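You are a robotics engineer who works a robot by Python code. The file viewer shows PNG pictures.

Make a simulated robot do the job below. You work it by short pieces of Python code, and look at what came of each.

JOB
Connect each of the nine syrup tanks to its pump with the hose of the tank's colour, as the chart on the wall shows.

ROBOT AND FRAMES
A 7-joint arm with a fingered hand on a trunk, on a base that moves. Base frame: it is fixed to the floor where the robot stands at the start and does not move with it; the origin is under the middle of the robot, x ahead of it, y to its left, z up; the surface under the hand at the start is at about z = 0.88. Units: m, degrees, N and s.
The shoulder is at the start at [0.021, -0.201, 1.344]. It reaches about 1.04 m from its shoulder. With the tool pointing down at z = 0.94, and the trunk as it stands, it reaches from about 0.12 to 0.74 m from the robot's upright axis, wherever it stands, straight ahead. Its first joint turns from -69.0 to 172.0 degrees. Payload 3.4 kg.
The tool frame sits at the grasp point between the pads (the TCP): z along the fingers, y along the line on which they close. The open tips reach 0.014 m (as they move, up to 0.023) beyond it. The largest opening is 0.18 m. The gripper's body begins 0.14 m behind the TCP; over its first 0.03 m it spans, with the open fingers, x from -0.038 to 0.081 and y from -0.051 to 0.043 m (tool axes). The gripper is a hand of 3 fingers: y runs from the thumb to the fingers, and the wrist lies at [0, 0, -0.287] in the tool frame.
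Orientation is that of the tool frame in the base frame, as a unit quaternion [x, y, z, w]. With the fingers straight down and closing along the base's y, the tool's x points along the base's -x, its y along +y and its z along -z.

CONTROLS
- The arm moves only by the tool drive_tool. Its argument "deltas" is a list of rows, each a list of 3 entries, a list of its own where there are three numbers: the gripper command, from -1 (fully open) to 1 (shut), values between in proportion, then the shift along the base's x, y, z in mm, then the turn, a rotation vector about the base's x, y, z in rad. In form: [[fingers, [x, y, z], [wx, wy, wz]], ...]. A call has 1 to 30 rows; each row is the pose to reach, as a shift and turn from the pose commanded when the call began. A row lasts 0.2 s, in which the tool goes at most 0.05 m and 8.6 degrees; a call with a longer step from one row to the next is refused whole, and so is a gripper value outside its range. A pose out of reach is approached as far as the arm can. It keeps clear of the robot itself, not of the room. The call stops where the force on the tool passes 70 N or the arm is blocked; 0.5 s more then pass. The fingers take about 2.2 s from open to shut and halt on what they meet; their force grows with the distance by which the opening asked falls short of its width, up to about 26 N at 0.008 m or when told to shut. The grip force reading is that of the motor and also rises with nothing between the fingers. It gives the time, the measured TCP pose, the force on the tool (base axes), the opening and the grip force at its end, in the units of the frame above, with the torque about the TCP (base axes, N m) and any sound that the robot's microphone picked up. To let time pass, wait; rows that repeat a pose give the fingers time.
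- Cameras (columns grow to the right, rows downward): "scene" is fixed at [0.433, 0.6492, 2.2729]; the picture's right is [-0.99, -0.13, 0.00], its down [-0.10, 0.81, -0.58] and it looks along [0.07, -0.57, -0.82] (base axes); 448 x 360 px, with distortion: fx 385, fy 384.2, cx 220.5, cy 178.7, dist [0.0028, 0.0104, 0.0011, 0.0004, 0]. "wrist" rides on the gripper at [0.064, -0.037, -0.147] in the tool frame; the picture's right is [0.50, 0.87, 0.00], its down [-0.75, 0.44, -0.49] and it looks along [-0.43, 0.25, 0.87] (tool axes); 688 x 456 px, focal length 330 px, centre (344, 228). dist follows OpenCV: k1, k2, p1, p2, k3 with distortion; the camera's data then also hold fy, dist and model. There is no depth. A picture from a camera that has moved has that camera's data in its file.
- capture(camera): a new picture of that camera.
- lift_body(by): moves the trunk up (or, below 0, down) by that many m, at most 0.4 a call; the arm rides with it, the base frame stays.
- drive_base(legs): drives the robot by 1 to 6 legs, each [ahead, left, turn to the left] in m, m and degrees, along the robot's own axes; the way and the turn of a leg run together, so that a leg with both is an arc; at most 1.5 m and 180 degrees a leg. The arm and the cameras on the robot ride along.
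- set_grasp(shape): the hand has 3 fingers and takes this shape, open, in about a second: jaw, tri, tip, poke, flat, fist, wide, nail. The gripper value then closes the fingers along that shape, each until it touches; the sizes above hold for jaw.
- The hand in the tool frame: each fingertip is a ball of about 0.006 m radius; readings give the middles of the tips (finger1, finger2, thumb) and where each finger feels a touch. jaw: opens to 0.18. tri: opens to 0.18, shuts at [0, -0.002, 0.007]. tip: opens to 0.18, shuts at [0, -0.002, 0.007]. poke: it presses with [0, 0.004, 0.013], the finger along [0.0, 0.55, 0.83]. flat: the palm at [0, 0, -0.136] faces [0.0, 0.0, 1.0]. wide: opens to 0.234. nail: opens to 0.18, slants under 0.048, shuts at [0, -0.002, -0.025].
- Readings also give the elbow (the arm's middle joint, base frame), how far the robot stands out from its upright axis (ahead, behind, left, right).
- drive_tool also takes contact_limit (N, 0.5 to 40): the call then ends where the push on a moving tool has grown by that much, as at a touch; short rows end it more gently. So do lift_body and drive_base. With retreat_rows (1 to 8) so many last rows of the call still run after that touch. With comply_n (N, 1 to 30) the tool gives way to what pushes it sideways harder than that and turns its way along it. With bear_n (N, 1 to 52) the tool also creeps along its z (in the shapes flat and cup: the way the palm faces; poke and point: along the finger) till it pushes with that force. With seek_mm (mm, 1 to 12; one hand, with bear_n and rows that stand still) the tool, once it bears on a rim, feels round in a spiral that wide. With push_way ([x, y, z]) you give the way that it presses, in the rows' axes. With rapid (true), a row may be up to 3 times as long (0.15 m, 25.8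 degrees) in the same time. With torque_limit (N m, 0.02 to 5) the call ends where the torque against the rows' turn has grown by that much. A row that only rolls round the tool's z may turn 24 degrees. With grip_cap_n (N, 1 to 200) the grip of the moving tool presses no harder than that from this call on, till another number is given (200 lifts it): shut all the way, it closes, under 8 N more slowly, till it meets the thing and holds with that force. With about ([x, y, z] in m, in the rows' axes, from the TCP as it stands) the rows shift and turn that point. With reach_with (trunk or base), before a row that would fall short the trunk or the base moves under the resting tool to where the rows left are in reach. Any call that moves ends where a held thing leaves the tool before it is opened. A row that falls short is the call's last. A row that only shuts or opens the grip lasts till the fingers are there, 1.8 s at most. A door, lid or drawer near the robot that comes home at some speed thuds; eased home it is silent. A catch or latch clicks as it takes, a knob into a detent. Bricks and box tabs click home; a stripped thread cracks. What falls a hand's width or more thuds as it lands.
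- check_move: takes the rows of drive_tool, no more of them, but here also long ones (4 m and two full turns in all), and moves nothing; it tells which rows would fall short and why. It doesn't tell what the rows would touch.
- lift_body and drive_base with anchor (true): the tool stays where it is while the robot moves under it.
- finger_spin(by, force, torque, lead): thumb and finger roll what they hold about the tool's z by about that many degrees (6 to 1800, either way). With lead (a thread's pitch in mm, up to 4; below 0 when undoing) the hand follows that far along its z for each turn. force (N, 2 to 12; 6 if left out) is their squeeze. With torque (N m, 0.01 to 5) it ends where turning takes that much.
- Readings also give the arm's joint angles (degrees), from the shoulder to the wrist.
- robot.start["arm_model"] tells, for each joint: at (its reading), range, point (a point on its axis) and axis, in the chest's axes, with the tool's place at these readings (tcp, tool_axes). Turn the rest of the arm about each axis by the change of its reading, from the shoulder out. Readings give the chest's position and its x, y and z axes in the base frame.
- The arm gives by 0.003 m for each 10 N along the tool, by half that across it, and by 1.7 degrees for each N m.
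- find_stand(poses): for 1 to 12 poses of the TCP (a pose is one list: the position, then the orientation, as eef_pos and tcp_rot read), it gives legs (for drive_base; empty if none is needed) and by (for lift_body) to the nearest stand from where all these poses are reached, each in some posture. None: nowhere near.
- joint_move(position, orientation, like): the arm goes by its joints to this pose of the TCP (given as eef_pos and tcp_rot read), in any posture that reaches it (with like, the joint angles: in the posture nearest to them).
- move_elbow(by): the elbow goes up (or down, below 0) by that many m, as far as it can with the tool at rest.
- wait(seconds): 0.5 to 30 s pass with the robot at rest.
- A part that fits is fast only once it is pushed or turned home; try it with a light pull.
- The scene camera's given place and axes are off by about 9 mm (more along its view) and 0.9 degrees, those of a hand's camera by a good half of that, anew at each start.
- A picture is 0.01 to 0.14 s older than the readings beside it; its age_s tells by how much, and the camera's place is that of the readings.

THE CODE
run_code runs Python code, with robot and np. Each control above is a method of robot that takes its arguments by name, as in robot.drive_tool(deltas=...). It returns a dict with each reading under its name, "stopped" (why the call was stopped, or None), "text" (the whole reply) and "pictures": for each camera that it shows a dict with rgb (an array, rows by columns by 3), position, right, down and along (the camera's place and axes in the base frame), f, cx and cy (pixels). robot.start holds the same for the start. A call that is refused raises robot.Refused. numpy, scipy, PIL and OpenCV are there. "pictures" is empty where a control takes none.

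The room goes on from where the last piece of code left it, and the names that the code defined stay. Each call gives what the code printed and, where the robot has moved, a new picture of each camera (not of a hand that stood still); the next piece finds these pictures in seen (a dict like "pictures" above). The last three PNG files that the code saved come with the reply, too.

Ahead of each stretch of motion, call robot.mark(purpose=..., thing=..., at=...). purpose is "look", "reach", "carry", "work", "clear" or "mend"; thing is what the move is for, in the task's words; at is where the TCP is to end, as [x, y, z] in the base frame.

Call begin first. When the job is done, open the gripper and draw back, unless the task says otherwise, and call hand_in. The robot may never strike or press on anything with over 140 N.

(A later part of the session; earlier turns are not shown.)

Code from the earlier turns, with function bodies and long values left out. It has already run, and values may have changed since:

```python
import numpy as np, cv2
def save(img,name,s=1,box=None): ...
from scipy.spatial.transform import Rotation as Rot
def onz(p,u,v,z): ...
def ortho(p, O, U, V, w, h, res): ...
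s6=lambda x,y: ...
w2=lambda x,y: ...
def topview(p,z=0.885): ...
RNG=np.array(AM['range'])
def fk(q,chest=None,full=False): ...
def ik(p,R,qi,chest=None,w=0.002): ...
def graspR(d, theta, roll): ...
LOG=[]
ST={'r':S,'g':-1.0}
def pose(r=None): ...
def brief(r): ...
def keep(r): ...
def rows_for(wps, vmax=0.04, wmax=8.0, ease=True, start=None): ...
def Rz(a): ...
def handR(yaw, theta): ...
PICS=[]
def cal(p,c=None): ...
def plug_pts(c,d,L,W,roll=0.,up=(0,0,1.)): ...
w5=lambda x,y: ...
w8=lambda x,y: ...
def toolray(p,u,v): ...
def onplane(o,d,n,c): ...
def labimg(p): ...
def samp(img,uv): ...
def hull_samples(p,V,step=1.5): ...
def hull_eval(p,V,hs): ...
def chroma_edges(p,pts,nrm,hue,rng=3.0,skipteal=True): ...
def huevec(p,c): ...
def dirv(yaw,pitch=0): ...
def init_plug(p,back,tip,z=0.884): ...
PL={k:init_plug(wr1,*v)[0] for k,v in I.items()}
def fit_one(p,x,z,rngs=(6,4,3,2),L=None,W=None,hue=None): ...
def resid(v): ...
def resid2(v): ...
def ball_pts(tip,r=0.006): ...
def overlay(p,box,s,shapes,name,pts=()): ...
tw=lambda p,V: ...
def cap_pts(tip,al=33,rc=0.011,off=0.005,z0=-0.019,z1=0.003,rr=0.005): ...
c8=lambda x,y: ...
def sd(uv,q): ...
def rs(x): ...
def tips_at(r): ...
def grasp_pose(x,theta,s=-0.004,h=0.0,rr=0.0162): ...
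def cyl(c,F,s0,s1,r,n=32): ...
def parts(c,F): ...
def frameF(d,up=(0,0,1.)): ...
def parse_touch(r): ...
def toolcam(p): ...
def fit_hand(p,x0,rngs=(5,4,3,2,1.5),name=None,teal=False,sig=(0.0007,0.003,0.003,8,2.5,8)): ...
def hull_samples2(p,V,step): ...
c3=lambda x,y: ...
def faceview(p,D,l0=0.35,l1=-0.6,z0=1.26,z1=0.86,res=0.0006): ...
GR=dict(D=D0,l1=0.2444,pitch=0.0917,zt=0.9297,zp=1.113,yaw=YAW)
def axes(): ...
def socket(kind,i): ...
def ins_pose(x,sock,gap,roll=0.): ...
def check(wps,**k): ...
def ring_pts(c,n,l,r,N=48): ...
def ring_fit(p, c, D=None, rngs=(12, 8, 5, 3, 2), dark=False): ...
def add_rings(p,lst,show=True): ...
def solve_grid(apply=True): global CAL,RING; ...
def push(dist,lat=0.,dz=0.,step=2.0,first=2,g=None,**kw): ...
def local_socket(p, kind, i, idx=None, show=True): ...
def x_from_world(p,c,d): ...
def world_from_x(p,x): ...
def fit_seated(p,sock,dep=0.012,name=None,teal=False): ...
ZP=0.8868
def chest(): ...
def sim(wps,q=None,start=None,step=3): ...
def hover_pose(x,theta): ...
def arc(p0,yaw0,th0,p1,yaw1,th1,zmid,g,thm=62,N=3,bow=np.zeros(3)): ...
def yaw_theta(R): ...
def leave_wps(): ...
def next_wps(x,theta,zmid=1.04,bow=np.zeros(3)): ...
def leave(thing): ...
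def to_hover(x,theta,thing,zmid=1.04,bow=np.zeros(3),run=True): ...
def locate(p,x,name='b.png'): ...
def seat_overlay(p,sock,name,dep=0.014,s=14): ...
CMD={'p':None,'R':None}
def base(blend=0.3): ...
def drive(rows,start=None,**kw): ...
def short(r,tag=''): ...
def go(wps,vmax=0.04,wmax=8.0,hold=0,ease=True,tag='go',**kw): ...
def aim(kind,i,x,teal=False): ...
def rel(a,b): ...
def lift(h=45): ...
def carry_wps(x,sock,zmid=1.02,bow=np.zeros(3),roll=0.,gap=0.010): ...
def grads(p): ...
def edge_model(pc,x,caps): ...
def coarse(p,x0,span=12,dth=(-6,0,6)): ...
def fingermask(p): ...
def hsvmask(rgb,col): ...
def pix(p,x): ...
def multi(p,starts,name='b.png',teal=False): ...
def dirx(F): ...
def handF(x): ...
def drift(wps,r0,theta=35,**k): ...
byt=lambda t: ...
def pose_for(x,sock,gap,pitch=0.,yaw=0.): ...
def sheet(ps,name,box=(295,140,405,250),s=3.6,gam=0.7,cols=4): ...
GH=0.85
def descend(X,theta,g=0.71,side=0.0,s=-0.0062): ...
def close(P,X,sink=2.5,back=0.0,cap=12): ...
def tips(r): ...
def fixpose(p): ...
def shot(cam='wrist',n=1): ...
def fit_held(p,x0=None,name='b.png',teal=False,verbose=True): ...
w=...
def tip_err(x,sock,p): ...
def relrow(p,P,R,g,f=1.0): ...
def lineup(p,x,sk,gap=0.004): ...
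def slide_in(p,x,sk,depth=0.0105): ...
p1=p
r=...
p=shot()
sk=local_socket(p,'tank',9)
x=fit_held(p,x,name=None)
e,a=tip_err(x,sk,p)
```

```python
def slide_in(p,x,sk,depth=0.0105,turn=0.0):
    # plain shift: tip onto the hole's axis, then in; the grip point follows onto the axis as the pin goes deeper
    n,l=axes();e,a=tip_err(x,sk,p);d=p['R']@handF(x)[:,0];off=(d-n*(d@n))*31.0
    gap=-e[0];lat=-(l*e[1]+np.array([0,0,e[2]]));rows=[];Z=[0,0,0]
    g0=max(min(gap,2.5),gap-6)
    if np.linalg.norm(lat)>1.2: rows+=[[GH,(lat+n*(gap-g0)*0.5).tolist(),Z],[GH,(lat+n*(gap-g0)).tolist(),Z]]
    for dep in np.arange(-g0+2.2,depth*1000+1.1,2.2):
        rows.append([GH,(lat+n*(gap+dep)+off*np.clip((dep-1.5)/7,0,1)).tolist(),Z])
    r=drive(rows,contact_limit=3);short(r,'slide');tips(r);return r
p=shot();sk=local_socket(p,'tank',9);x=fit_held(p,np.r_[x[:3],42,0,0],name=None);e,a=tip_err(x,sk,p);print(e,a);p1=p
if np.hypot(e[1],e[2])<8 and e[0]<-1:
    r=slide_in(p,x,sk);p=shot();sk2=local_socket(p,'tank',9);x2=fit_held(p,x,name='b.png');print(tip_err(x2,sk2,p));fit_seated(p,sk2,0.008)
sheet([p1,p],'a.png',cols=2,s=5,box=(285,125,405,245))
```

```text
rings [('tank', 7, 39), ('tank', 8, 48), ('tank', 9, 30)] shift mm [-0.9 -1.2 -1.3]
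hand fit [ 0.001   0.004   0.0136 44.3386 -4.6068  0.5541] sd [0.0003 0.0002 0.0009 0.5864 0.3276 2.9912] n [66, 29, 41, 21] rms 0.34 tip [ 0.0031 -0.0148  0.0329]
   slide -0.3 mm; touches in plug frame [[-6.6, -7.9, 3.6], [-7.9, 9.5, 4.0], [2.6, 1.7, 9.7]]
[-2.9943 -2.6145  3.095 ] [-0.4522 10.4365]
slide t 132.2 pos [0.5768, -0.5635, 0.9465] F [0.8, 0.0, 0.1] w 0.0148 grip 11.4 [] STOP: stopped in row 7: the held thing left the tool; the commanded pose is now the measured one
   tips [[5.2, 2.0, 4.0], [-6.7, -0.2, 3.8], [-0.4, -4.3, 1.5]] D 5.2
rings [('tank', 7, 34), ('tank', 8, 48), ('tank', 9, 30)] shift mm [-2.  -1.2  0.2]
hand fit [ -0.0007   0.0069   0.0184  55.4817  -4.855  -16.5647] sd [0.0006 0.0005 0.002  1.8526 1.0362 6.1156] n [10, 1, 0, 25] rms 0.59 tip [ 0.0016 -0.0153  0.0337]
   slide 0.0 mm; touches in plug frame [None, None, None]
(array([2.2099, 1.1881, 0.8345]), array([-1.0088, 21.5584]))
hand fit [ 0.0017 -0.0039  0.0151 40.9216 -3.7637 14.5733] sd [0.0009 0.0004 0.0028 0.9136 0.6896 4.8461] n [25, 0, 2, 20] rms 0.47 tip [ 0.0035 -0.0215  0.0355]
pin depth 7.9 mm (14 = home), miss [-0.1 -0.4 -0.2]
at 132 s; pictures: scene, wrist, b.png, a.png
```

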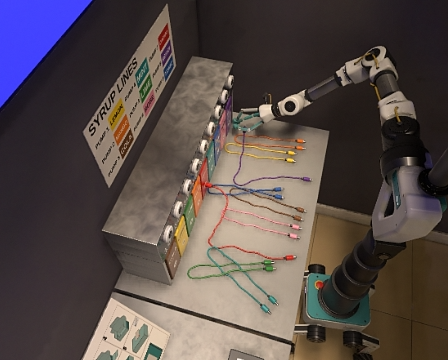

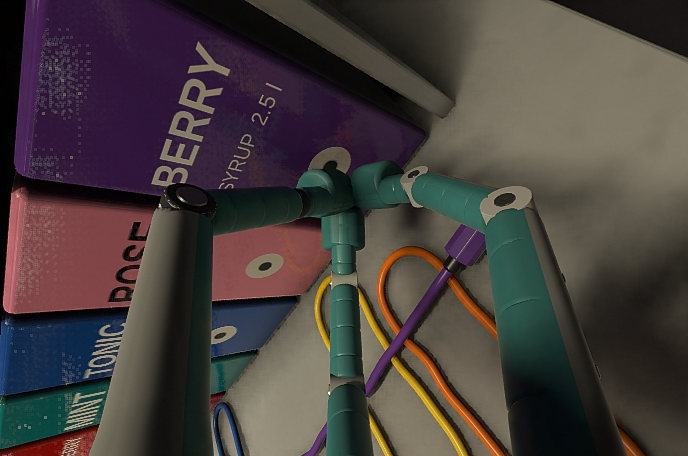

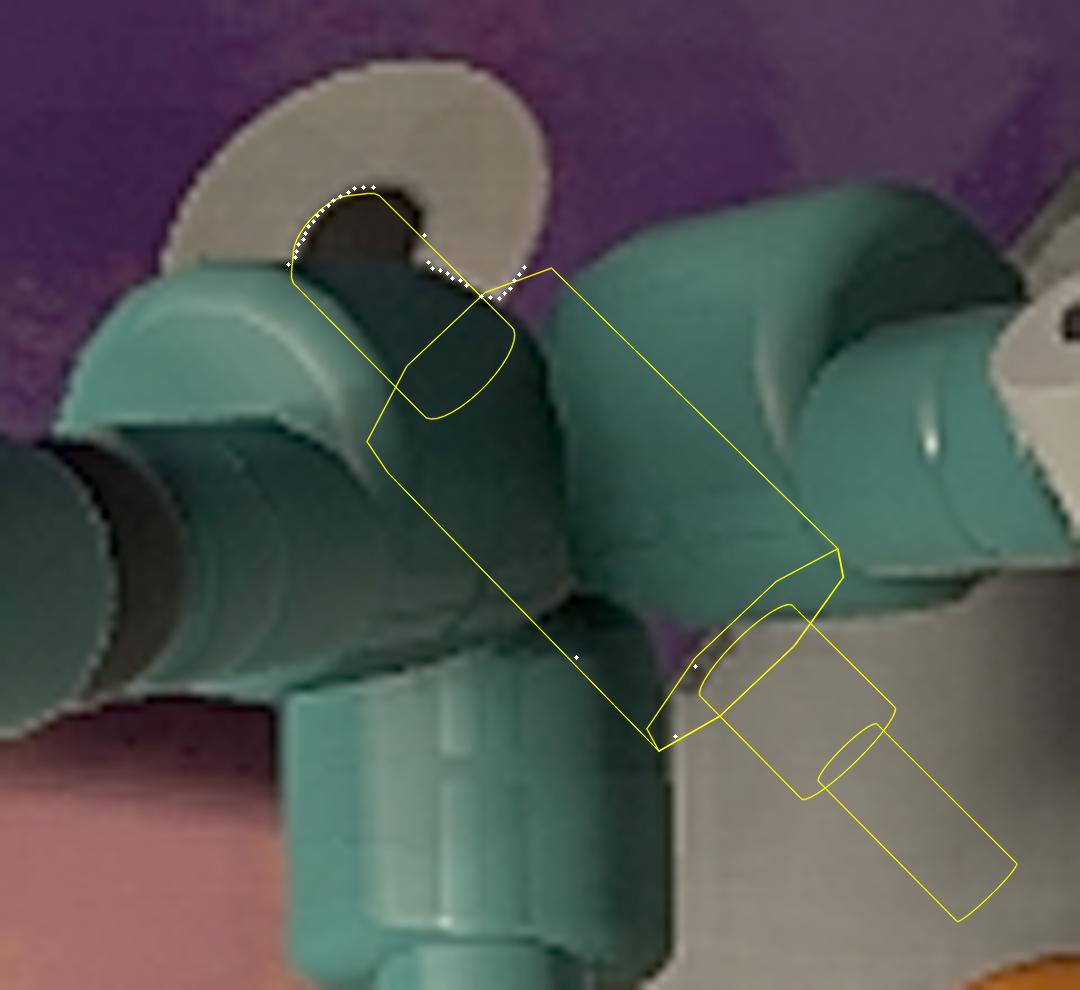

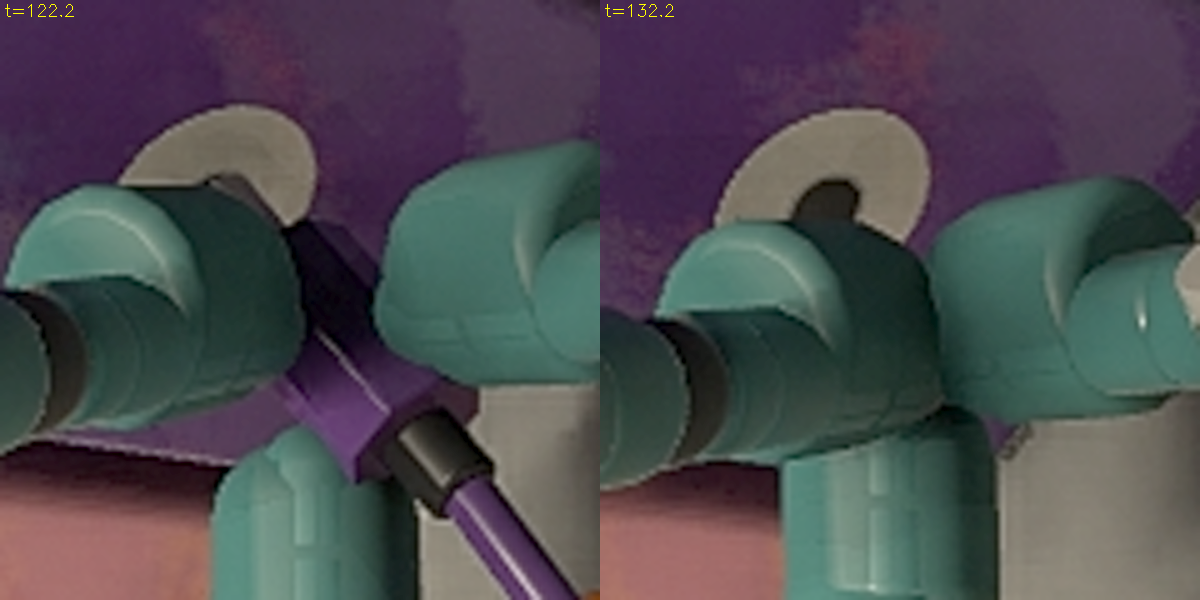

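```python
print(RNG.T)
for i in (9,10,11,12,13,14,15,16,17):
    q=PICS[i];s5=local_socket(q,'tank',5,show=False)
    import io,contextlib
    with contextlib.redirect_stdout(io.StringIO()):
        n,l=axes();xs=x_from_world(q,s5+n*((0.008 if i>9 else -0.007)-0.027),n);xq=fit_held(q,xs,name=None)
    e,a=tip_err(xq,s5,q);print(q['r']['time'],xq,e.round(1),a.round(1),((s5-socket('tank',5))@np.stack([n,l,[0,0,1]],1)*1000).round(1))
p=shot(n=2);save(p['rgb'],'a.png',4,box=(400,180,540,310))
```

```text
[[ -66.  -23. -147.    2. -164. -115. -172.]
 [ 170.  147.  147.  144.  164.  115.  172.]]
25.1 [ 0.0005  0.0053  0.013  38.1035 -2.0224  2.9426] [-8.4  0.5  1.5] [ 0.3 -0.4] [ 0.2 -1.4 -0.4]
28.7 [  0.0004   0.0051   0.0115  39.023    1.1978 -21.4443] [3.6 2.3 2. ] [3.4 0.5] [ 0.6 -2.1  0.4]
31.7 [ 0.0005  0.0127  0.0051 43.4242 -3.4339  6.2434] [ 7.7 -1.1  4.6] [-1.1  5.1] [-0.8 -1.7  0.8]
33.1 [ 0.0009 -0.0016  0.0031 40.0152 -0.8082  4.4234] [ 4.4 -2.8  5.8] [-0.8  1.7] [ 0.  -1.4 -0. ]
34.5 [-0.0012  0.0003  0.0096 40.5501 -1.8077 -0.5714] [ 8.9 -0.2  1.4] [-1.8  2.4] [ 0.4 -0.9 -0.5]
37.1 [-0.0006  0.0043  0.0088 41.3597 -2.5233  1.8237] [ 9.2 -0.8  1.8] [-2.4  3.2] [ 0.1 -1.5 -0.7]
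38.5 [-0.0009  0.0057  0.0098 39.9231 -2.4572  6.3226] [10.1 -0.5  1.4] [-2.3  1.3] [-1.3 -2.1 -0.2]
40.9 [-0.0006  0.0082  0.0091 38.7433 -0.9989  0.5806] [13.6 -0.5  1.3] [-0.8 -0.5] [-1.1 -1.6 -0.4]
42.5 [-0.0008  0.0015  0.0098 38.6906 -1.5503  4.5101] [13.3 -0.8  1.4] [-1.5  1.3] [-1.3 -1.4 -0.9]
at 132 s; pictures: a.png
```

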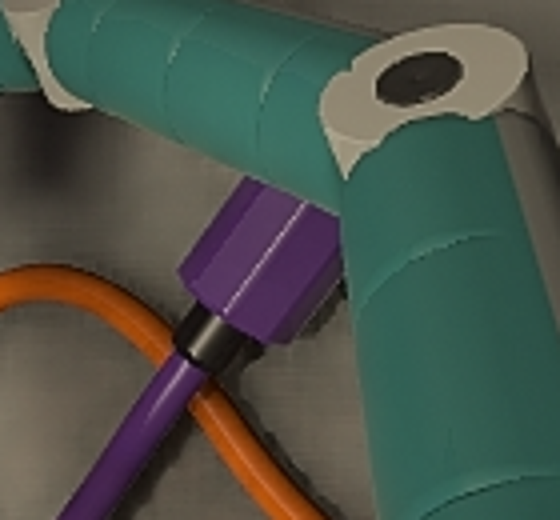

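```python
a=onz(cal(p),458,258,ZP);b=onz(cal(p),478,227,ZP);d=(b-a)/np.linalg.norm(b-a);x0=np.r_[(a+d*0.013)[:2],np.degrees(np.arctan2(d[1],d[0]))%360];print(x0)
p0,R0=pose();H,RH=hover_pose(x0,45)
w=[(p0+np.array([-0.028,0.003,0.008]),handR(338,39),0.72),((p0+H)/2+np.array([-0.012,0,0.008]),handR(306,43),0.7),(H,RH,0.7)]
sim(w);check(w)
import io,contextlib
def quiet(f,*a,**k):
    with contextlib.redirect_stdout(io.StringIO()): return f(*a,**k)
BIAS=np.array([-0.5,0.8])
def look(kind,i,x,teal=False,name=None):
    p=shot();sk=quiet(local_socket,p,kind,i);x=quiet(fit_held,p,x,name=name,teal=teal);e,a=tip_err(x,sk,p)
    t=parse_touch(p['r']);F0=handF(np.r_[x[:5],0]);h=[None if b is None else ((np.array(b)-x[:3])@F0*1000).round(1).tolist() for b in t]
    print('look t',p['r']['time'],'x',(x[:3]*1000).round(1),x[3:].round(1),'err',e.round(1),a.round(1),'sock',((sk-socket(kind,i))@np.stack([*axes(),[0,0,1]],1)*1000).round(1),'touch',h)
    return p,sk,x,e,a
def shift(e,gap):
    n,l=axes();v=-n*(e[0]+gap)-l*(e[1]-BIAS[0])-np.array([0,0,e[2]-BIAS[1]]);N=int(max(2,np.ceil(np.linalg.norm(v)/6)))
    r=drive([[GH,(v*(i+1)/N).tolist(),[0,0,0]] for i in range(N)]);short(r,'shift');return r
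def slide_in(e,a,depth=10.5,lim=2.5):
    n,l=axes();gap=-e[0];lat=-(l*(e[1]-BIAS[0])+np.array([0,0,e[2]-BIAS[1]]));Z=[0,0,0];rows=[]
    off=l*np.clip(np.radians(a[0])*31,-2.5,2.5)+np.array([0,0,np.clip(np.radians(a[1])*31,-2.5,1.0)])
    g0=min(gap,2.0);k=int(np.ceil(max(np.linalg.norm(lat)/2.0,(gap-g0)/3.0)-0.3))
    for j in range(k): rows.append([GH,(lat*min(1,(j+1)/max(k-0.5,1))+n*(gap-g0)*(j+1)/k).tolist(),Z])
    for dep in np.arange(-g0+2.5,depth+1.3,2.5): rows.append([GH,(lat+n*(gap+dep)+off*np.clip((dep-2)/7,0,1)).tolist(),Z])
    p0,_=pose();r=drive(rows,contact_limit=lim);short(r,'slide');tips(r);return r,(np.array(r['eef_pos'])-p0)@n*1000-gap
def held(r): return r['grip_force']>6 and sum(t is not None for t in parse_touch(r))>=2 and 'left the tool' not in (r['stopped'] or '')
def enter(kind,i,x,teal=False):
    ps=[]
    for k in range(3):
        if not held(ST['r']): print('NOT HELD');return None,ps
        p,sk,x,e,a=look(kind,i,x,teal);ps.append(p);m=np.hypot(*(e[1:]-BIAS))
        if m>15 or e[0]>0 or e[0]<-30: print('odd fit');return None,ps
        if (m<2.2 and e[0]>-11) or (k>0 and m<5) or k==2: break
        shift(e,3.5)
    r,dep=slide_in(e,a);print('   travel depth %.1f'%dep)
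    p,sk,x,e,a=look(kind,i,x,teal,name='b.png');ps.append(p)
    return (sk,x,e,a,dep),ps
robot.mark(purpose='mend',thing='berry hose plug',at=grasp_pose(x0,45)[0].tolist())
r=go(w,grip_cap_n=12)
p=shot(n=2);X=locate(p,x0)
```

```text
[  0.5385  -0.5758 276.076 ]
12 rows; ik err 0.000; wrist-rack 0.042; elbow-wall 0.165; wrist-wall 0.167; elbow-rack 0.406; joint margin 27 end q [ 70.  71. -79.  79.  96. -81.  -3.]
12 every row is in reach
fingertips at the last pose, as now bent (base frame): [[0.515, -0.551, 0.932], [0.528, -0.551, 0.934], [0.521, -0.554, 0.937]]
go t 136.2 pos [0.5205, -0.5503, 0.9375] F [0.5, 0.4, -0.5] w 0.0266 grip 0.1 [] 
plug [  0.5381  -0.5765 272.4945] moved [-0.4 -0.7 -3.6] rms 0.30 frac 0.85
at 136 s; pictures: scene, wrist, b.png
```

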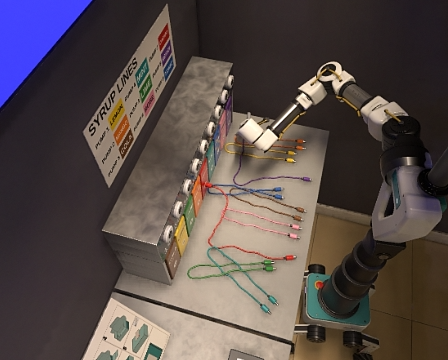

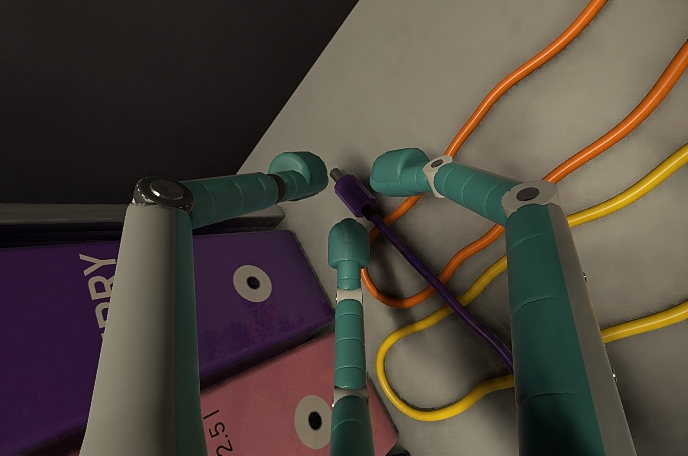

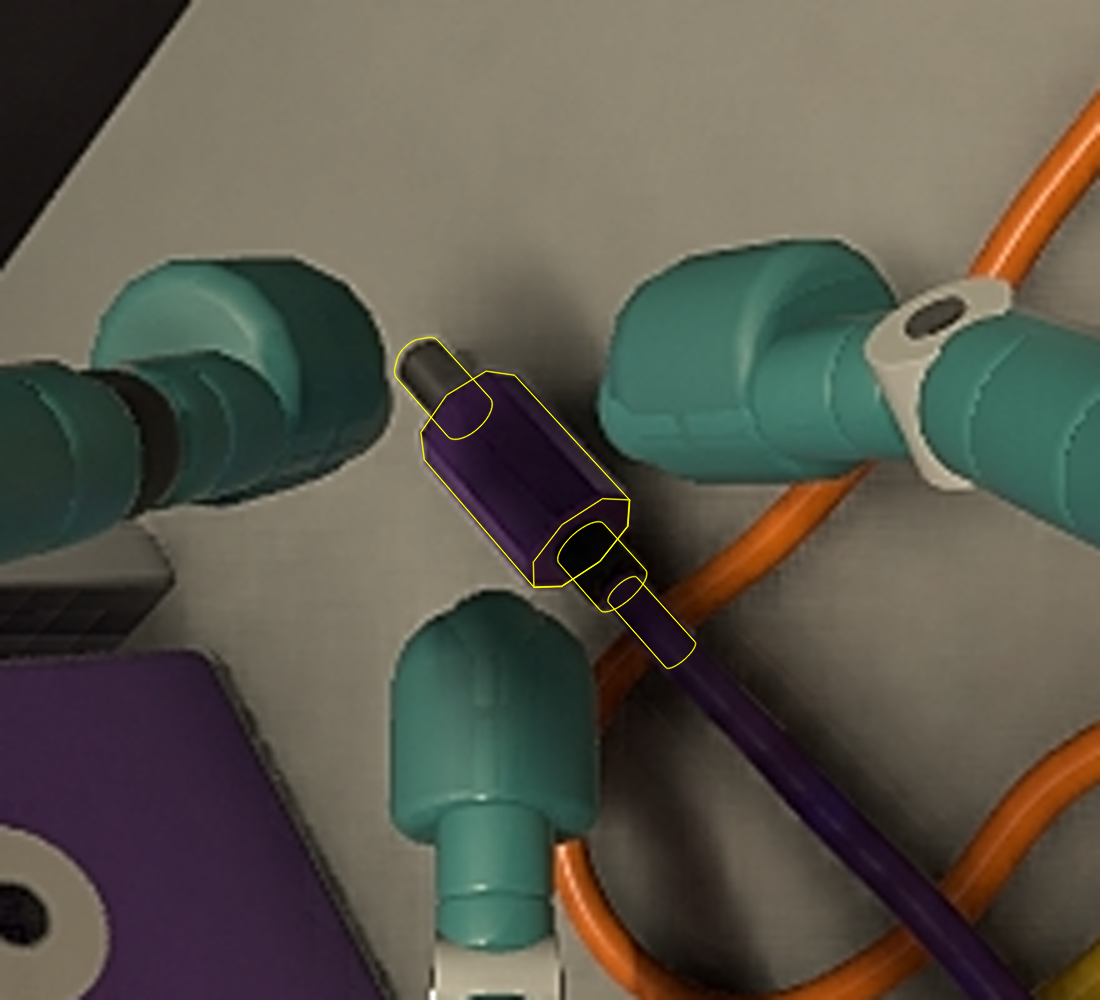

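```python
TIP0=np.array([0.0025,-0.0113,0.0335]);XH=np.array([0.001,0.004,0.0113,35,-3,0.])
def pre_pose(kind,i,gap=0.009,yaw=0.,th=35.,off=(0,0,0)):
    n,l=axes();R=handR(360+GR['yaw']+yaw,th);return socket(kind,i)-n*gap+n*off[0]/1000+l*off[1]/1000+[0,0,off[2]/1000]-R@TIP0,R
P1,R1=pre_pose('tank',9,off=(-1.3,-1.3,2.3));print(P1)
P,R,ok=descend(X,45,s=-0.0068)
res=None
if ok:
    r=close(P,X,sink=3.5)
    if held(r):
        robot.mark(purpose='carry',thing='berry hose plug',at=(P1+n*0.021).tolist())
        p0,_=pose()
        w=[(p0+[0,0,0.014],handR(X[2]+2,44),GH),(np.array([0.538,-0.573,0.94]),handR(298,39),GH),(np.array([0.548,-0.564,0.952]),handR(333,34),GH),(P1,R1,GH)]
        r=go(w,wmax=8);tips(r);print('cmd-meas',((CMD['p']-pose()[0])*1000).round(1) if CMD['p'] is not None else None)
        res,ps=enter('tank',9,XH)
        if ps: sheet(ps,'a.png',cols=3,s=4,box=(285,125,405,245))
```

```text
[ 0.5693 -0.5597  0.9508]
over t 137.6 pos [0.5405, -0.5693, 0.9019] F [-0.5, -0.7, -0.7] w 0.0266 grip 0.1 [] 
touch t 138.9 pos [0.5381, -0.5695, 0.8997] F [0.7, -1.5, 1.7] w 0.0274 grip 0.1 ['touch: [[0.0156, 0.0133, 0.0142], [-0.0156, 0.0123, 0.014], -]'] STOP: stopped in row 4: the force on the tool changed by as much as was asked; the commanded pose now lies on the ro
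   off (mm, along/side/up) [-1.   0.3  2.2] tip heights [0.0087, 0.0103, 0.0296]
close t 140.2 pos [0.5381, -0.5701, 0.8958] F [0.4, 0.6, 1.8] w 0.0218 grip 12.4 ['mean force: [0.03, 0.07, 1.51]', 'touch: [[0.0084, 0.0046, 0.0061], [-0.0086, 0.0052, 0.006], [0.0002, -0.0086, 0.0075]]'] 
   tips [[11.7, 5.0, 5.8], [-11.5, 5.1, 4.5], [0.4, -12.8, 4.9]] D 17.9
go t 143.9 pos [0.57, -0.5593, 0.949] F [0.6, -0.5, -1.5] w 0.019 grip 11.5 ['touch: [[0.0082, 0.0055, 0.0059], [-0.008, 0.0056, 0.0055], [0.0006, -0.0058, 0.0083]]'] 
   tips [[12.3, 6.2, 5.3], [-12.1, 5.7, 6.4], [0.8, -9.8, 4.6]] D 15.8
cmd-meas [-0.7 -0.4  1.8]
look t 143.9 x [ 0.7  2.  12.2] [33.6 -1.3 -0.7] err [-6.6  2.3  1.1] [-1.4 -1.3] sock [-1.6 -1.3  0.8] touch [[-7.0, -7.6, 0.6], [-7.8, 8.6, 0.7], [1.0, 0.2, 8.6]]
shift t 145.2 pos [0.5718, -0.5618, 0.9491] F [0.8, 0.6, -1.5] w 0.0189 grip 12.0 ['touch: [[0.0077, 0.0066, 0.0063], [-0.0096, 0.0058, 0.0059], [0.0002, -0.0056, 0.008]]'] 
look t 145.2 x [ 0.5  2.6 12.6] [33.  -2.2  1.4] err [-4.4 -1.   0.2] [-2.3 -1.8] sock [-2.  -1.8  0.6] touch [[-7.2, -7.4, 0.1], [-7.7, 9.9, 0.9], [0.6, 0.4, 9.4]]
slide t 148.0 pos [0.5815, -0.5621, 0.9491] F [-0.9, 1.2, 0.0] w 0.0207 grip 12.0 ['touch: [[0.0081, 0.005, 0.0044], [-0.009, 0.0047, 0.006], [0.0006, -0.0054, 0.0063]]'] STOP: stopped in row 6: the force on the tool changed by as much as was asked; the commanded pose now lies on the ro
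   tips [[11.5, 5.1, 5.5], [-11.5, 4.9, 5.7], [-0.5, -9.1, 4.0]] D 14.1
   travel depth 5.3
look t 148.0 x [ 0.7  2.2 11.9] [29.7 -2.  -0.4] err [ 3.8 -0.1 -0.3] [-2.1 -5.2] sock [-2.2 -0.7  0. ] touch [[-7.6, -7.7, 1.3], [-6.7, 9.5, 0.8], [-1.1, 0.1, 9.4]]
at 148 s; pictures: scene, wrist, b.png, a.png
```

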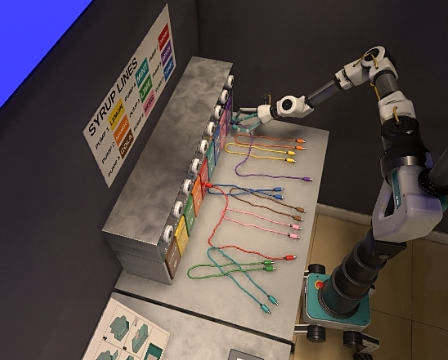

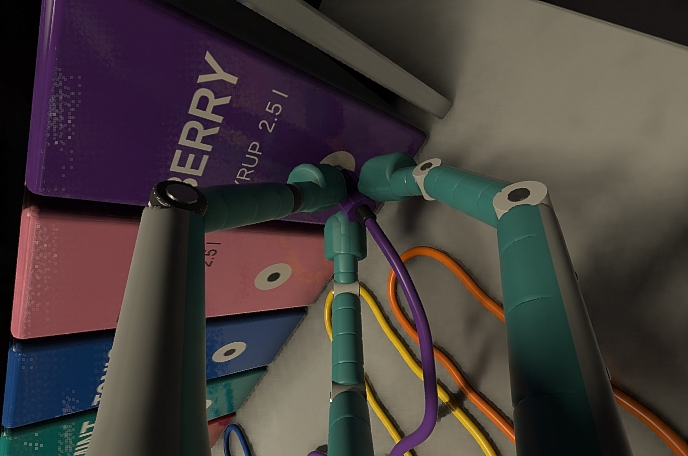

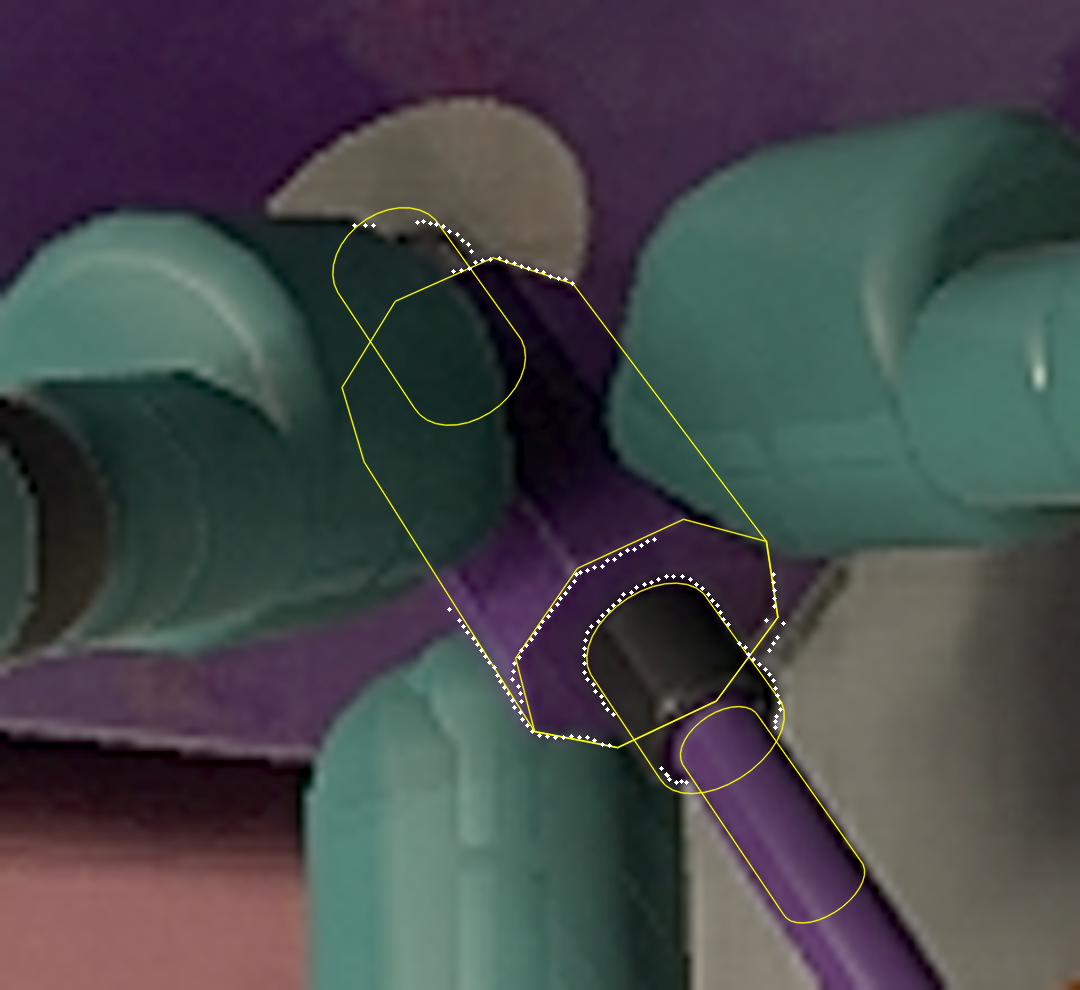

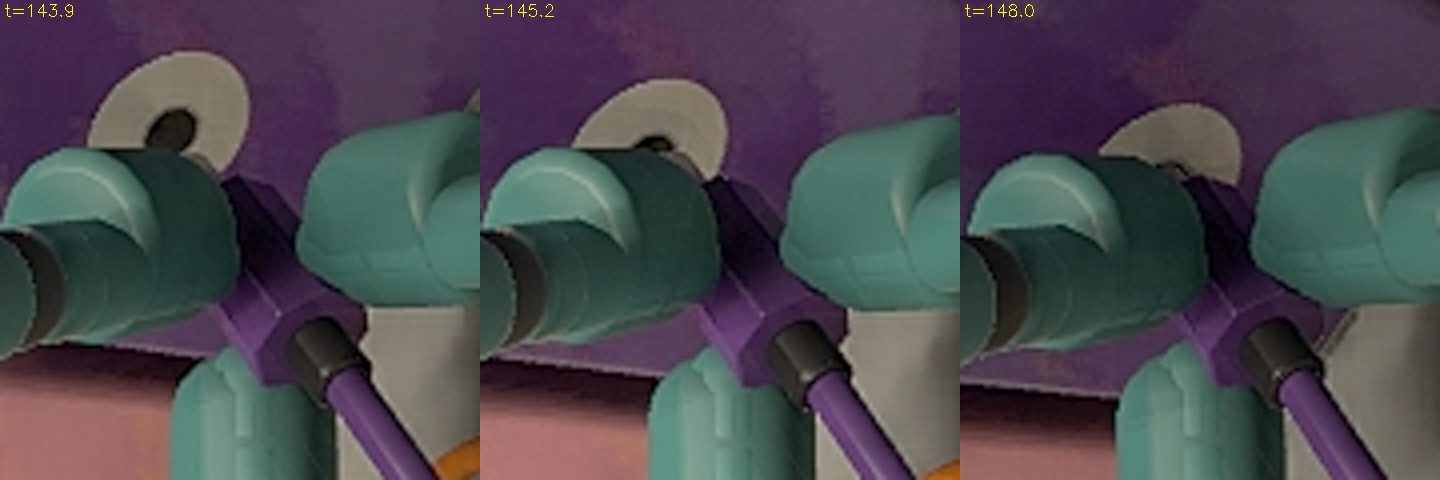

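```python
sk,x,e,a,dep=res
rows=[[GH,(n*d+l*lt+np.array([0,0,z])).tolist(),[0,0,0]] for d,lt,z in ((1.5,-0.2,-1.0),(3.5,-0.4,-1.5),(5.5,-0.5,-1.5),(7.5,-0.5,-1.2))]
r=drive(rows,contact_limit=4);short(r,'slide');tips(r)
p,sk,x,e,a=look('tank',9,x,name='b.png');fit_seated(p,sk,0.008)
```

```text
slide t 149.3 pos [0.5823, -0.564, 0.9474] F [2.7, 0.1, 0.2] w 0.0197 grip 11.6 ['touch: [[0.0082, 0.0064, 0.0059], [-0.0088, 0.0054, 0.0061], [0.0003, -0.0045, 0.0066]]'] STOP: stopped in row 4: the force on the tool changed by as much as was asked; the commanded pose now lies on the ro
   tips [[11.6, 5.8, 6.2], [-11.5, 4.9, 5.7], [-0.5, -9.1, 4.0]] D 14.4
look t 149.3 x [ 0.   1.6 13.2] [36.9  0.1 -0.1] err [7.6 0.1 1.2] [-0.1  2.2] sock [-2.1 -0.8  0.7] touch [[-8.7, -8.1, 0.6], [-8.0, 8.9, 1.2], [-1.6, -0.3, 8.9]]
hand fit [ 0.0002  0.0015  0.0128 36.7702  0.1882 -0.2501] sd [0.0003 0.0002 0.0009 0.5258 0.3206 2.2094] n [60, 33, 61, 17] rms 0.47 tip [ 0.0001 -0.0146  0.0344]
pin depth 7.3 mm (14 = home), miss [0. 0. 0.]
at 149 s; pictures: scene, wrist, b.png
```

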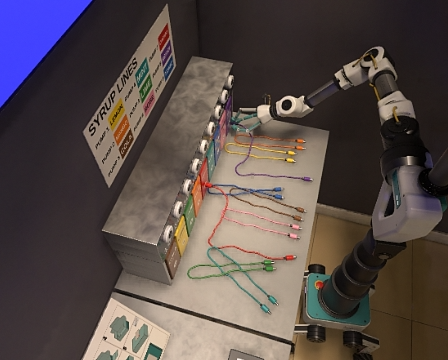

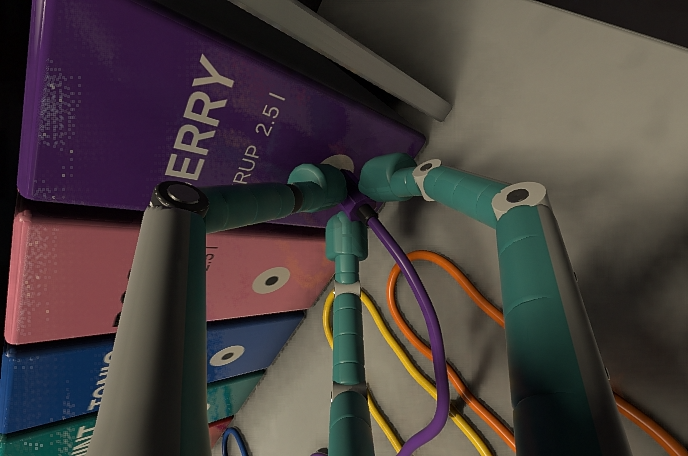

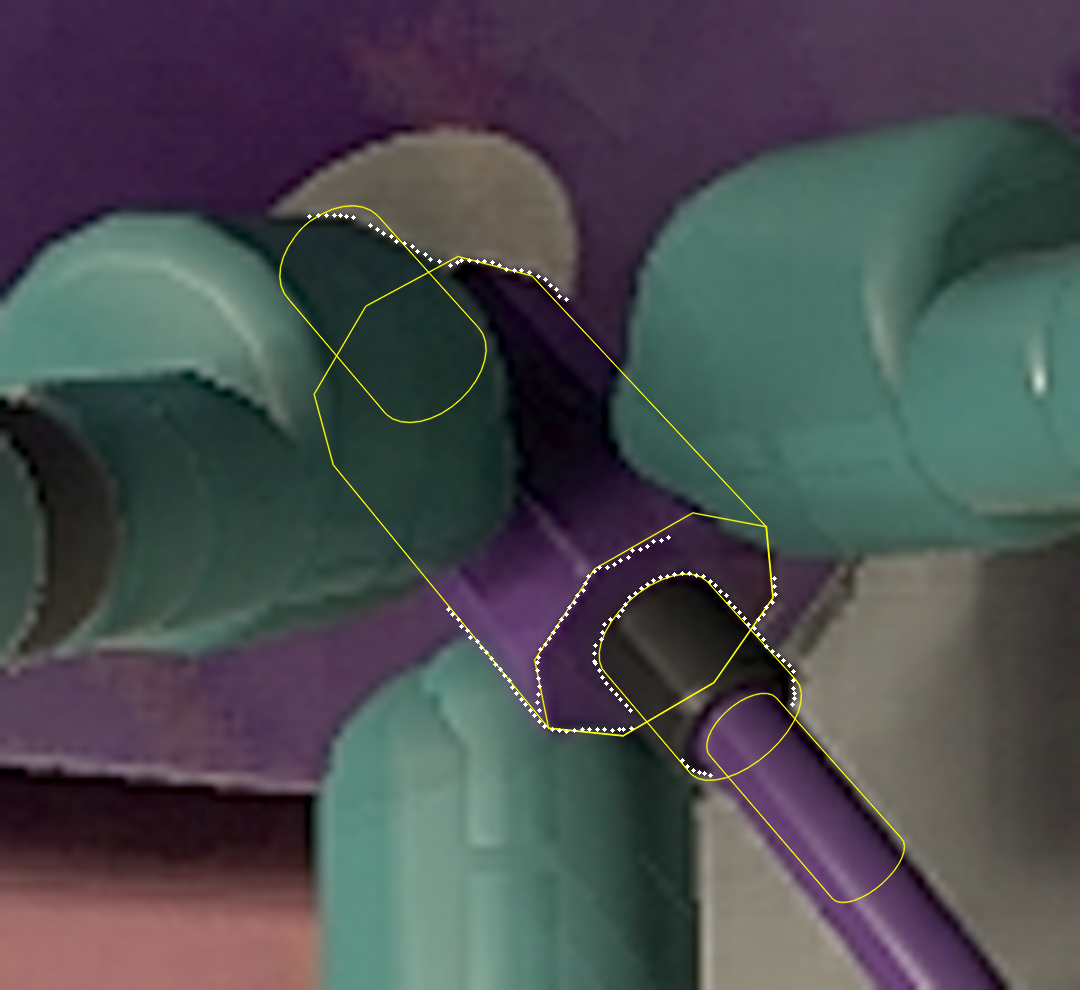

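```python
def press(thing,prof=((-0.5,-1.5),(-0.5,-3),(3,-1.8),(7,0.2),(11,2.3),(15,4.3),(18,5.8),(20,6.8)),g=0.9,lim=20,lat=0.):
    n,l=axes();robot.mark(purpose='work',thing=thing,at=(pose()[0]+n*0.01).tolist())
    rows=[[g,(n*f+l*lat*min(1,(j+1)/3)+np.array([0,0,u])).tolist(),[0,0,0]] for j,(f,u) in enumerate(prof)]
    r=drive(rows,contact_limit=lim,grip_cap_n=200);short(r,'press');tips(r);return r
r=press('berry hose plug')
p,sk,x,e,a=look('tank',9,x,name='b.png');fit_seated(p,sk,0.012)
```

```text
press t 151.5 pos [0.5924, -0.5658, 0.9511] F [-14.2, 1.0, -2.0] w 0.019 grip 26.1 ['touch: [[0.0076, 0.0092, 0.0061], [-0.0084, 0.007, 0.006], [0.0004, 0.0002, 0.0041]]', 'heard: snap'] 
   tips [[10.8, 9.0, 6.8], [-10.9, 7.9, 6.3], [-0.1, -4.5, 1.6]] D 12.9
look t 151.5 x [ 0.1  6.2 11.7] [37.1 -0.4 -0. ] err [14.  -0.4  1.6] [-0.4  1.6] sock [-1.4 -1.4 -0.5] touch [[-6.2, -7.5, 1.0], [-5.1, 8.5, 2.8], [-2.4, -0.3, 9.4]]
hand fit [-0.      0.0064  0.0122 36.9928 -0.3966 -0.7756] sd [0.0004 0.0003 0.001  0.7169 0.3731 2.4627] n [56, 25, 58, 8] rms 0.41 tip [ 0.0001 -0.0099  0.0337]
pin depth 14.3 mm (14 = home), miss [0.  0.1 0. ]
at 152 s; pictures: scene, wrist, b.png
```

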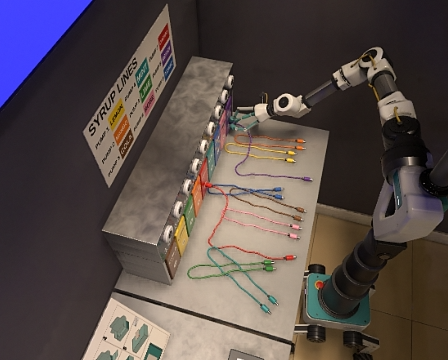

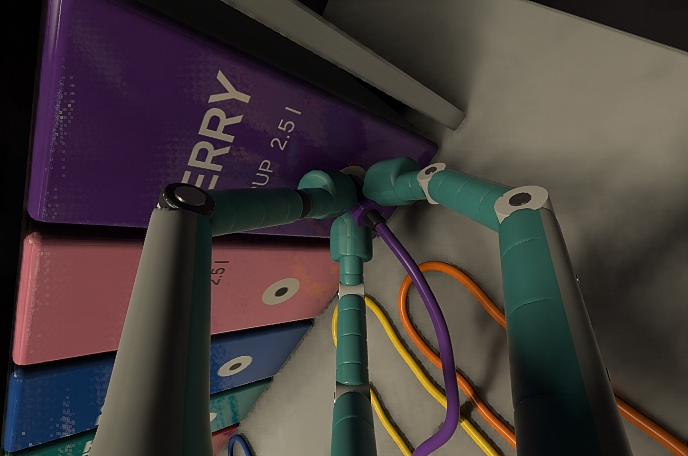

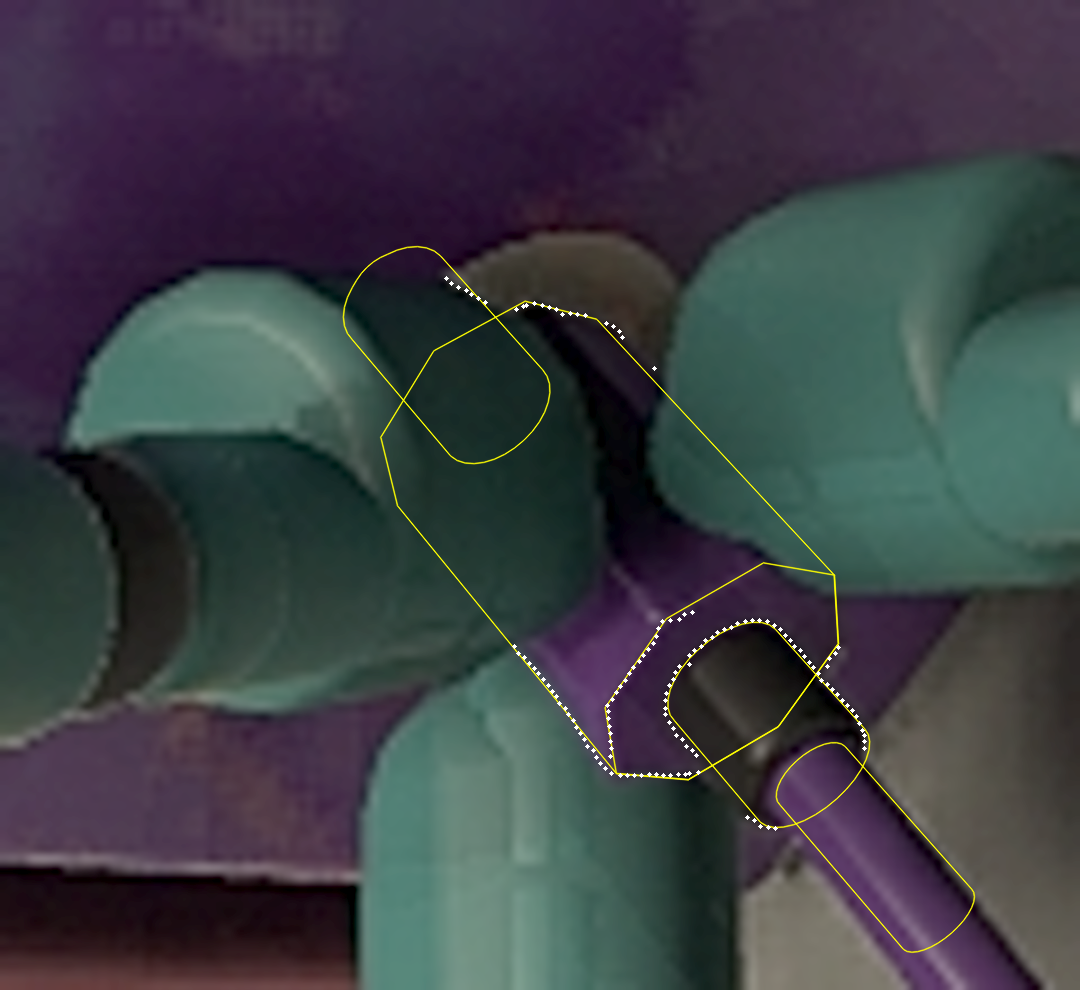

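```python
def pull(kind,i,x,teal=False,prof=((-5,-2.5),(-10,-5.5),(-14.5,-8))):
    n,l=axes();g=ST['g']
    r=drive([[g,(n*f+np.array([0,0,u])).tolist(),[0,0,0]] for f,u in prof]);short(r,'pull')
    p,sk,x,e,a=look(kind,i,x,teal);print('   pull %.1f N, depth %.1f'%(np.array(r['ft_force'])@n,e[0]));return p,sk,x,e
p,sk,x,e=pull('tank',9,x)
def leave_rows():
    n,l=axes();p,R=pose()
    return [(p+n*0.002+[0,0,0.001],R,0.72),(p-n*0.012+[0,0,0.009],R,0.69),(p-n*0.05+[0,0,0.042],R,0.69)]
ps=shot('scene',3);tv=topview(ps);save(tv,'a.png',1.25,box=(350,230,1450,830))
```

```text
pull t 152.7 pos [0.5904, -0.565, 0.9483] F [3.7, 0.2, 3.3] w 0.0196 grip 25.9 ['touch: [[0.0079, 0.0059, 0.0047], [-0.0089, 0.0051, 0.0052], [-0.0004, -0.004, 0.0053]]'] 
look t 152.7 x [ 0.2  2.4 13.3] [37.5 -1.2  0.8] err [14.1 -0.5  1.2] [-1.4  3. ] sock [-1.1 -1.1 -1.9] touch [[-8.8, -7.9, 2.5], [-8.3, 8.9, 2.8], [-2.5, 0.5, 10.0]]
   pull 3.6 N, depth 14.1
at 153 s; pictures: scene, wrist, a.png
```

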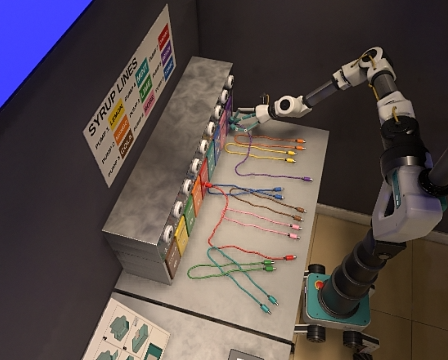

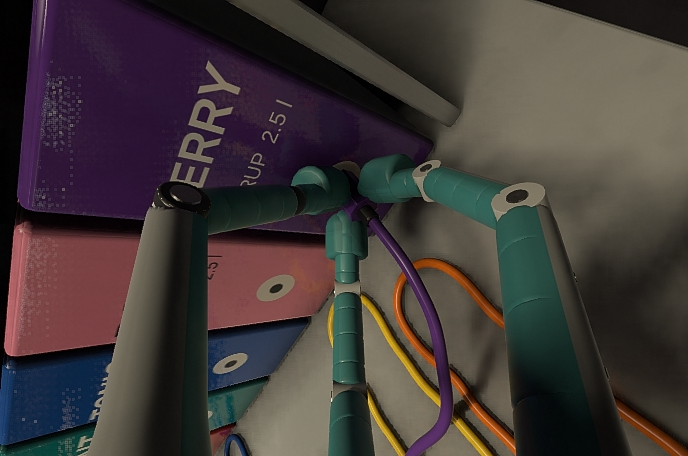

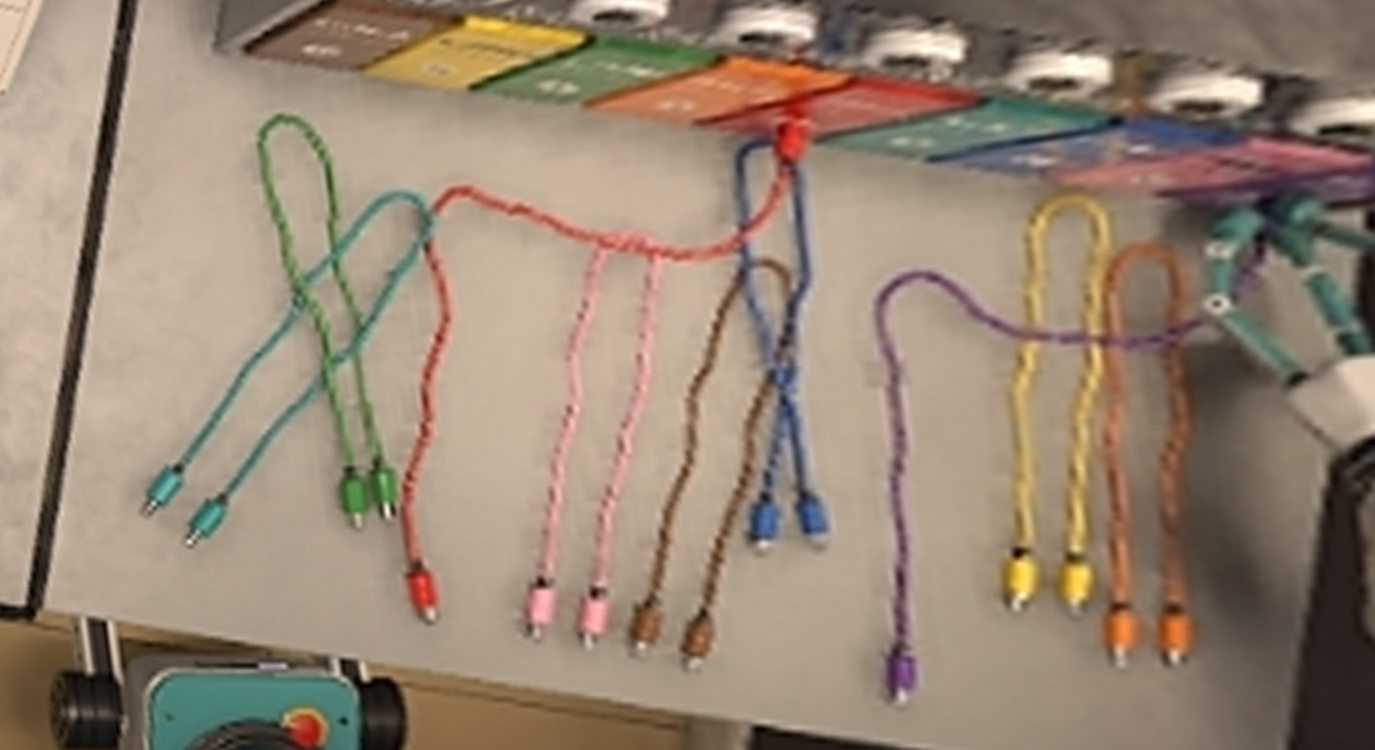

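```python
DONE=[('red','tank',5),('purple','tank',9)]
def hover_wps(x,theta,zmid=1.03,bow=np.zeros(3),leaving=True,thm=62,g=0.7):
    p,R0_=pose();H,R=hover_pose(x,theta);y0,t0=yaw_theta(R0_);y0=y0+360 if y0<90 else y0
    w=leave_rows() if leaving else [];p1=w[-1][0] if leaving else p
    return w+arc(p1,y0,t0,H,x[2],theta,max(zmid,p1[2]-0.06),g,thm=thm,bow=bow)+[(H,R,g)]
def leave_go(w,thing0,thing1,at):
    # let go (no pull on the plug), draw back and flow on to the next hover
    st=base();rows=rows_for(w,start=st)
    robot.mark(purpose='clear',thing=thing0,at=w[2][0].tolist())
    n,l=axes();r=drive([[0.72,(n*3+[0,0,1.5]).tolist(),[0,0,0]],[0.70,(n*1+[0,0,3]).tolist(),[0,0,0]],[0.69,(-n*10+[0,0,10]).tolist(),[0,0,0]],[0.69,(-n*32+[0,0,28]).tolist(),[0,0,0]]],grip_cap_n=12);short(r,'let go')
    p1=shot()
    robot.mark(purpose='reach',thing=thing1,at=at.tolist())
    r=go(w[3:]);return p1,shot(n=2)
xb=np.array(PL['blueA'],float);print(xb)
w=hover_wps(xb,53);q=sim(w);check(w)
P,R=grasp_pose(xb,45,s=-0.0068);sim([(P,R,0.7)],q=q,start=(w[-1][0],w[-1][1]))
```

```text
[  0.3543  -0.2583 182.7182]
25 rows; ik err 0.165; wrist-rack 0.051; elbow-wall 0.114; wrist-wall 0.213; elbow-rack 0.417; joint margin 0 end q [   1.   35.  -16.  144.   36. -115.  127.]
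25 every row is in reach
fingertips at the last pose, as now bent (base frame): [[0.37, -0.23, 0.93], [0.37, -0.253, 0.929], [0.362, -0.241, 0.939]]
2 rows; ik err 0.000; wrist-rack 0.343; elbow-wall 0.274; wrist-wall 0.476; elbow-rack 0.608; joint margin 1 end q [  -6.   37.  -17.  143.   30. -110.  125.]
at 153 s; pictures: scene, wrist
```

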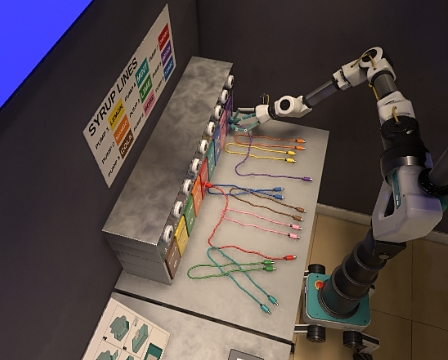

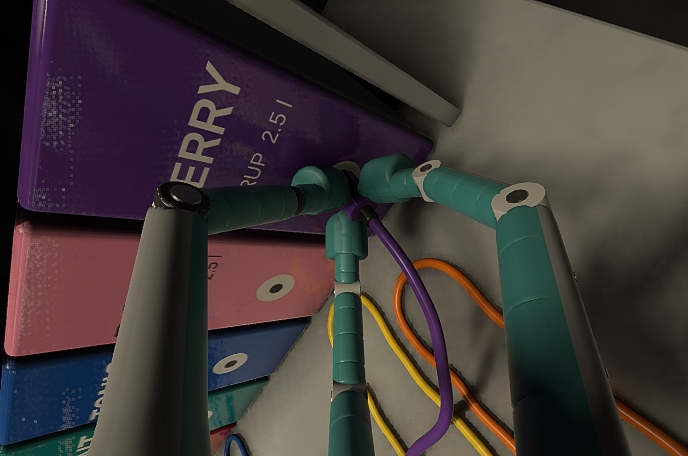

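```python
print(robot.start['arm_model'])
print(fk(np.array(ST['r']['joint angles']),chest()),pose())
```

```text
{'at': [111.69, 32.42, -65.76, 109.95, 121.95, -115.09, -1.24], 'range': [[-66.0, 170.0], [-23.0, 147.0], [-147.0, 147.0], [2.0, 144.0], [-164.0, 164.0], [-115.0, 115.0], [-172.0, 172.0]], 'point': [[0.0163, -0.1214, 0.001], [0.0163, -0.1963, 0.0013], [0.1068, -0.2581, 0.0377], [0.3275, -0.3775, 0.1408], [0.3562, -0.282, 0.2041], [0.4263, -0.0641, 0.3059], [0.4268, -0.0644, 0.2509]], 'axis': [[0.0, -1.0, 0.0034], [0.3721, -0.0032, -0.9282], [0.7835, -0.5351, 0.3159], [-0.5436, -0.344, 0.7656], [0.0157, 0.9079, 0.419], [0.9997, -0.0214, 0.0089], [0.0088, -0.0058, -0.9999]], 'slides': [False, False, False, False, False, False, False], 'tcp': [0.4289, -0.0658, 0.0187], 'tool_axes': [[-1.0, -0.0003, -0.0088], [-0.0002, 1.0, -0.0058], [0.0088, -0.0058, -0.9999]]}
(array([ 0.5877, -0.561 ,  0.9507]), array([[ 0.5561,  0.5779,  0.5973],
       [-0.139 , -0.6439,  0.7524],
       [ 0.8194, -0.5014, -0.2778]])) (array([ 0.5904, -0.565 ,  0.9483]), array([[-0.1342, -0.5609,  0.8169],
       [-0.9909,  0.083 , -0.1058],
       [-0.0084, -0.8237, -0.567 ]]))
at 153 s; pictures: none, as the robot has not moved
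```

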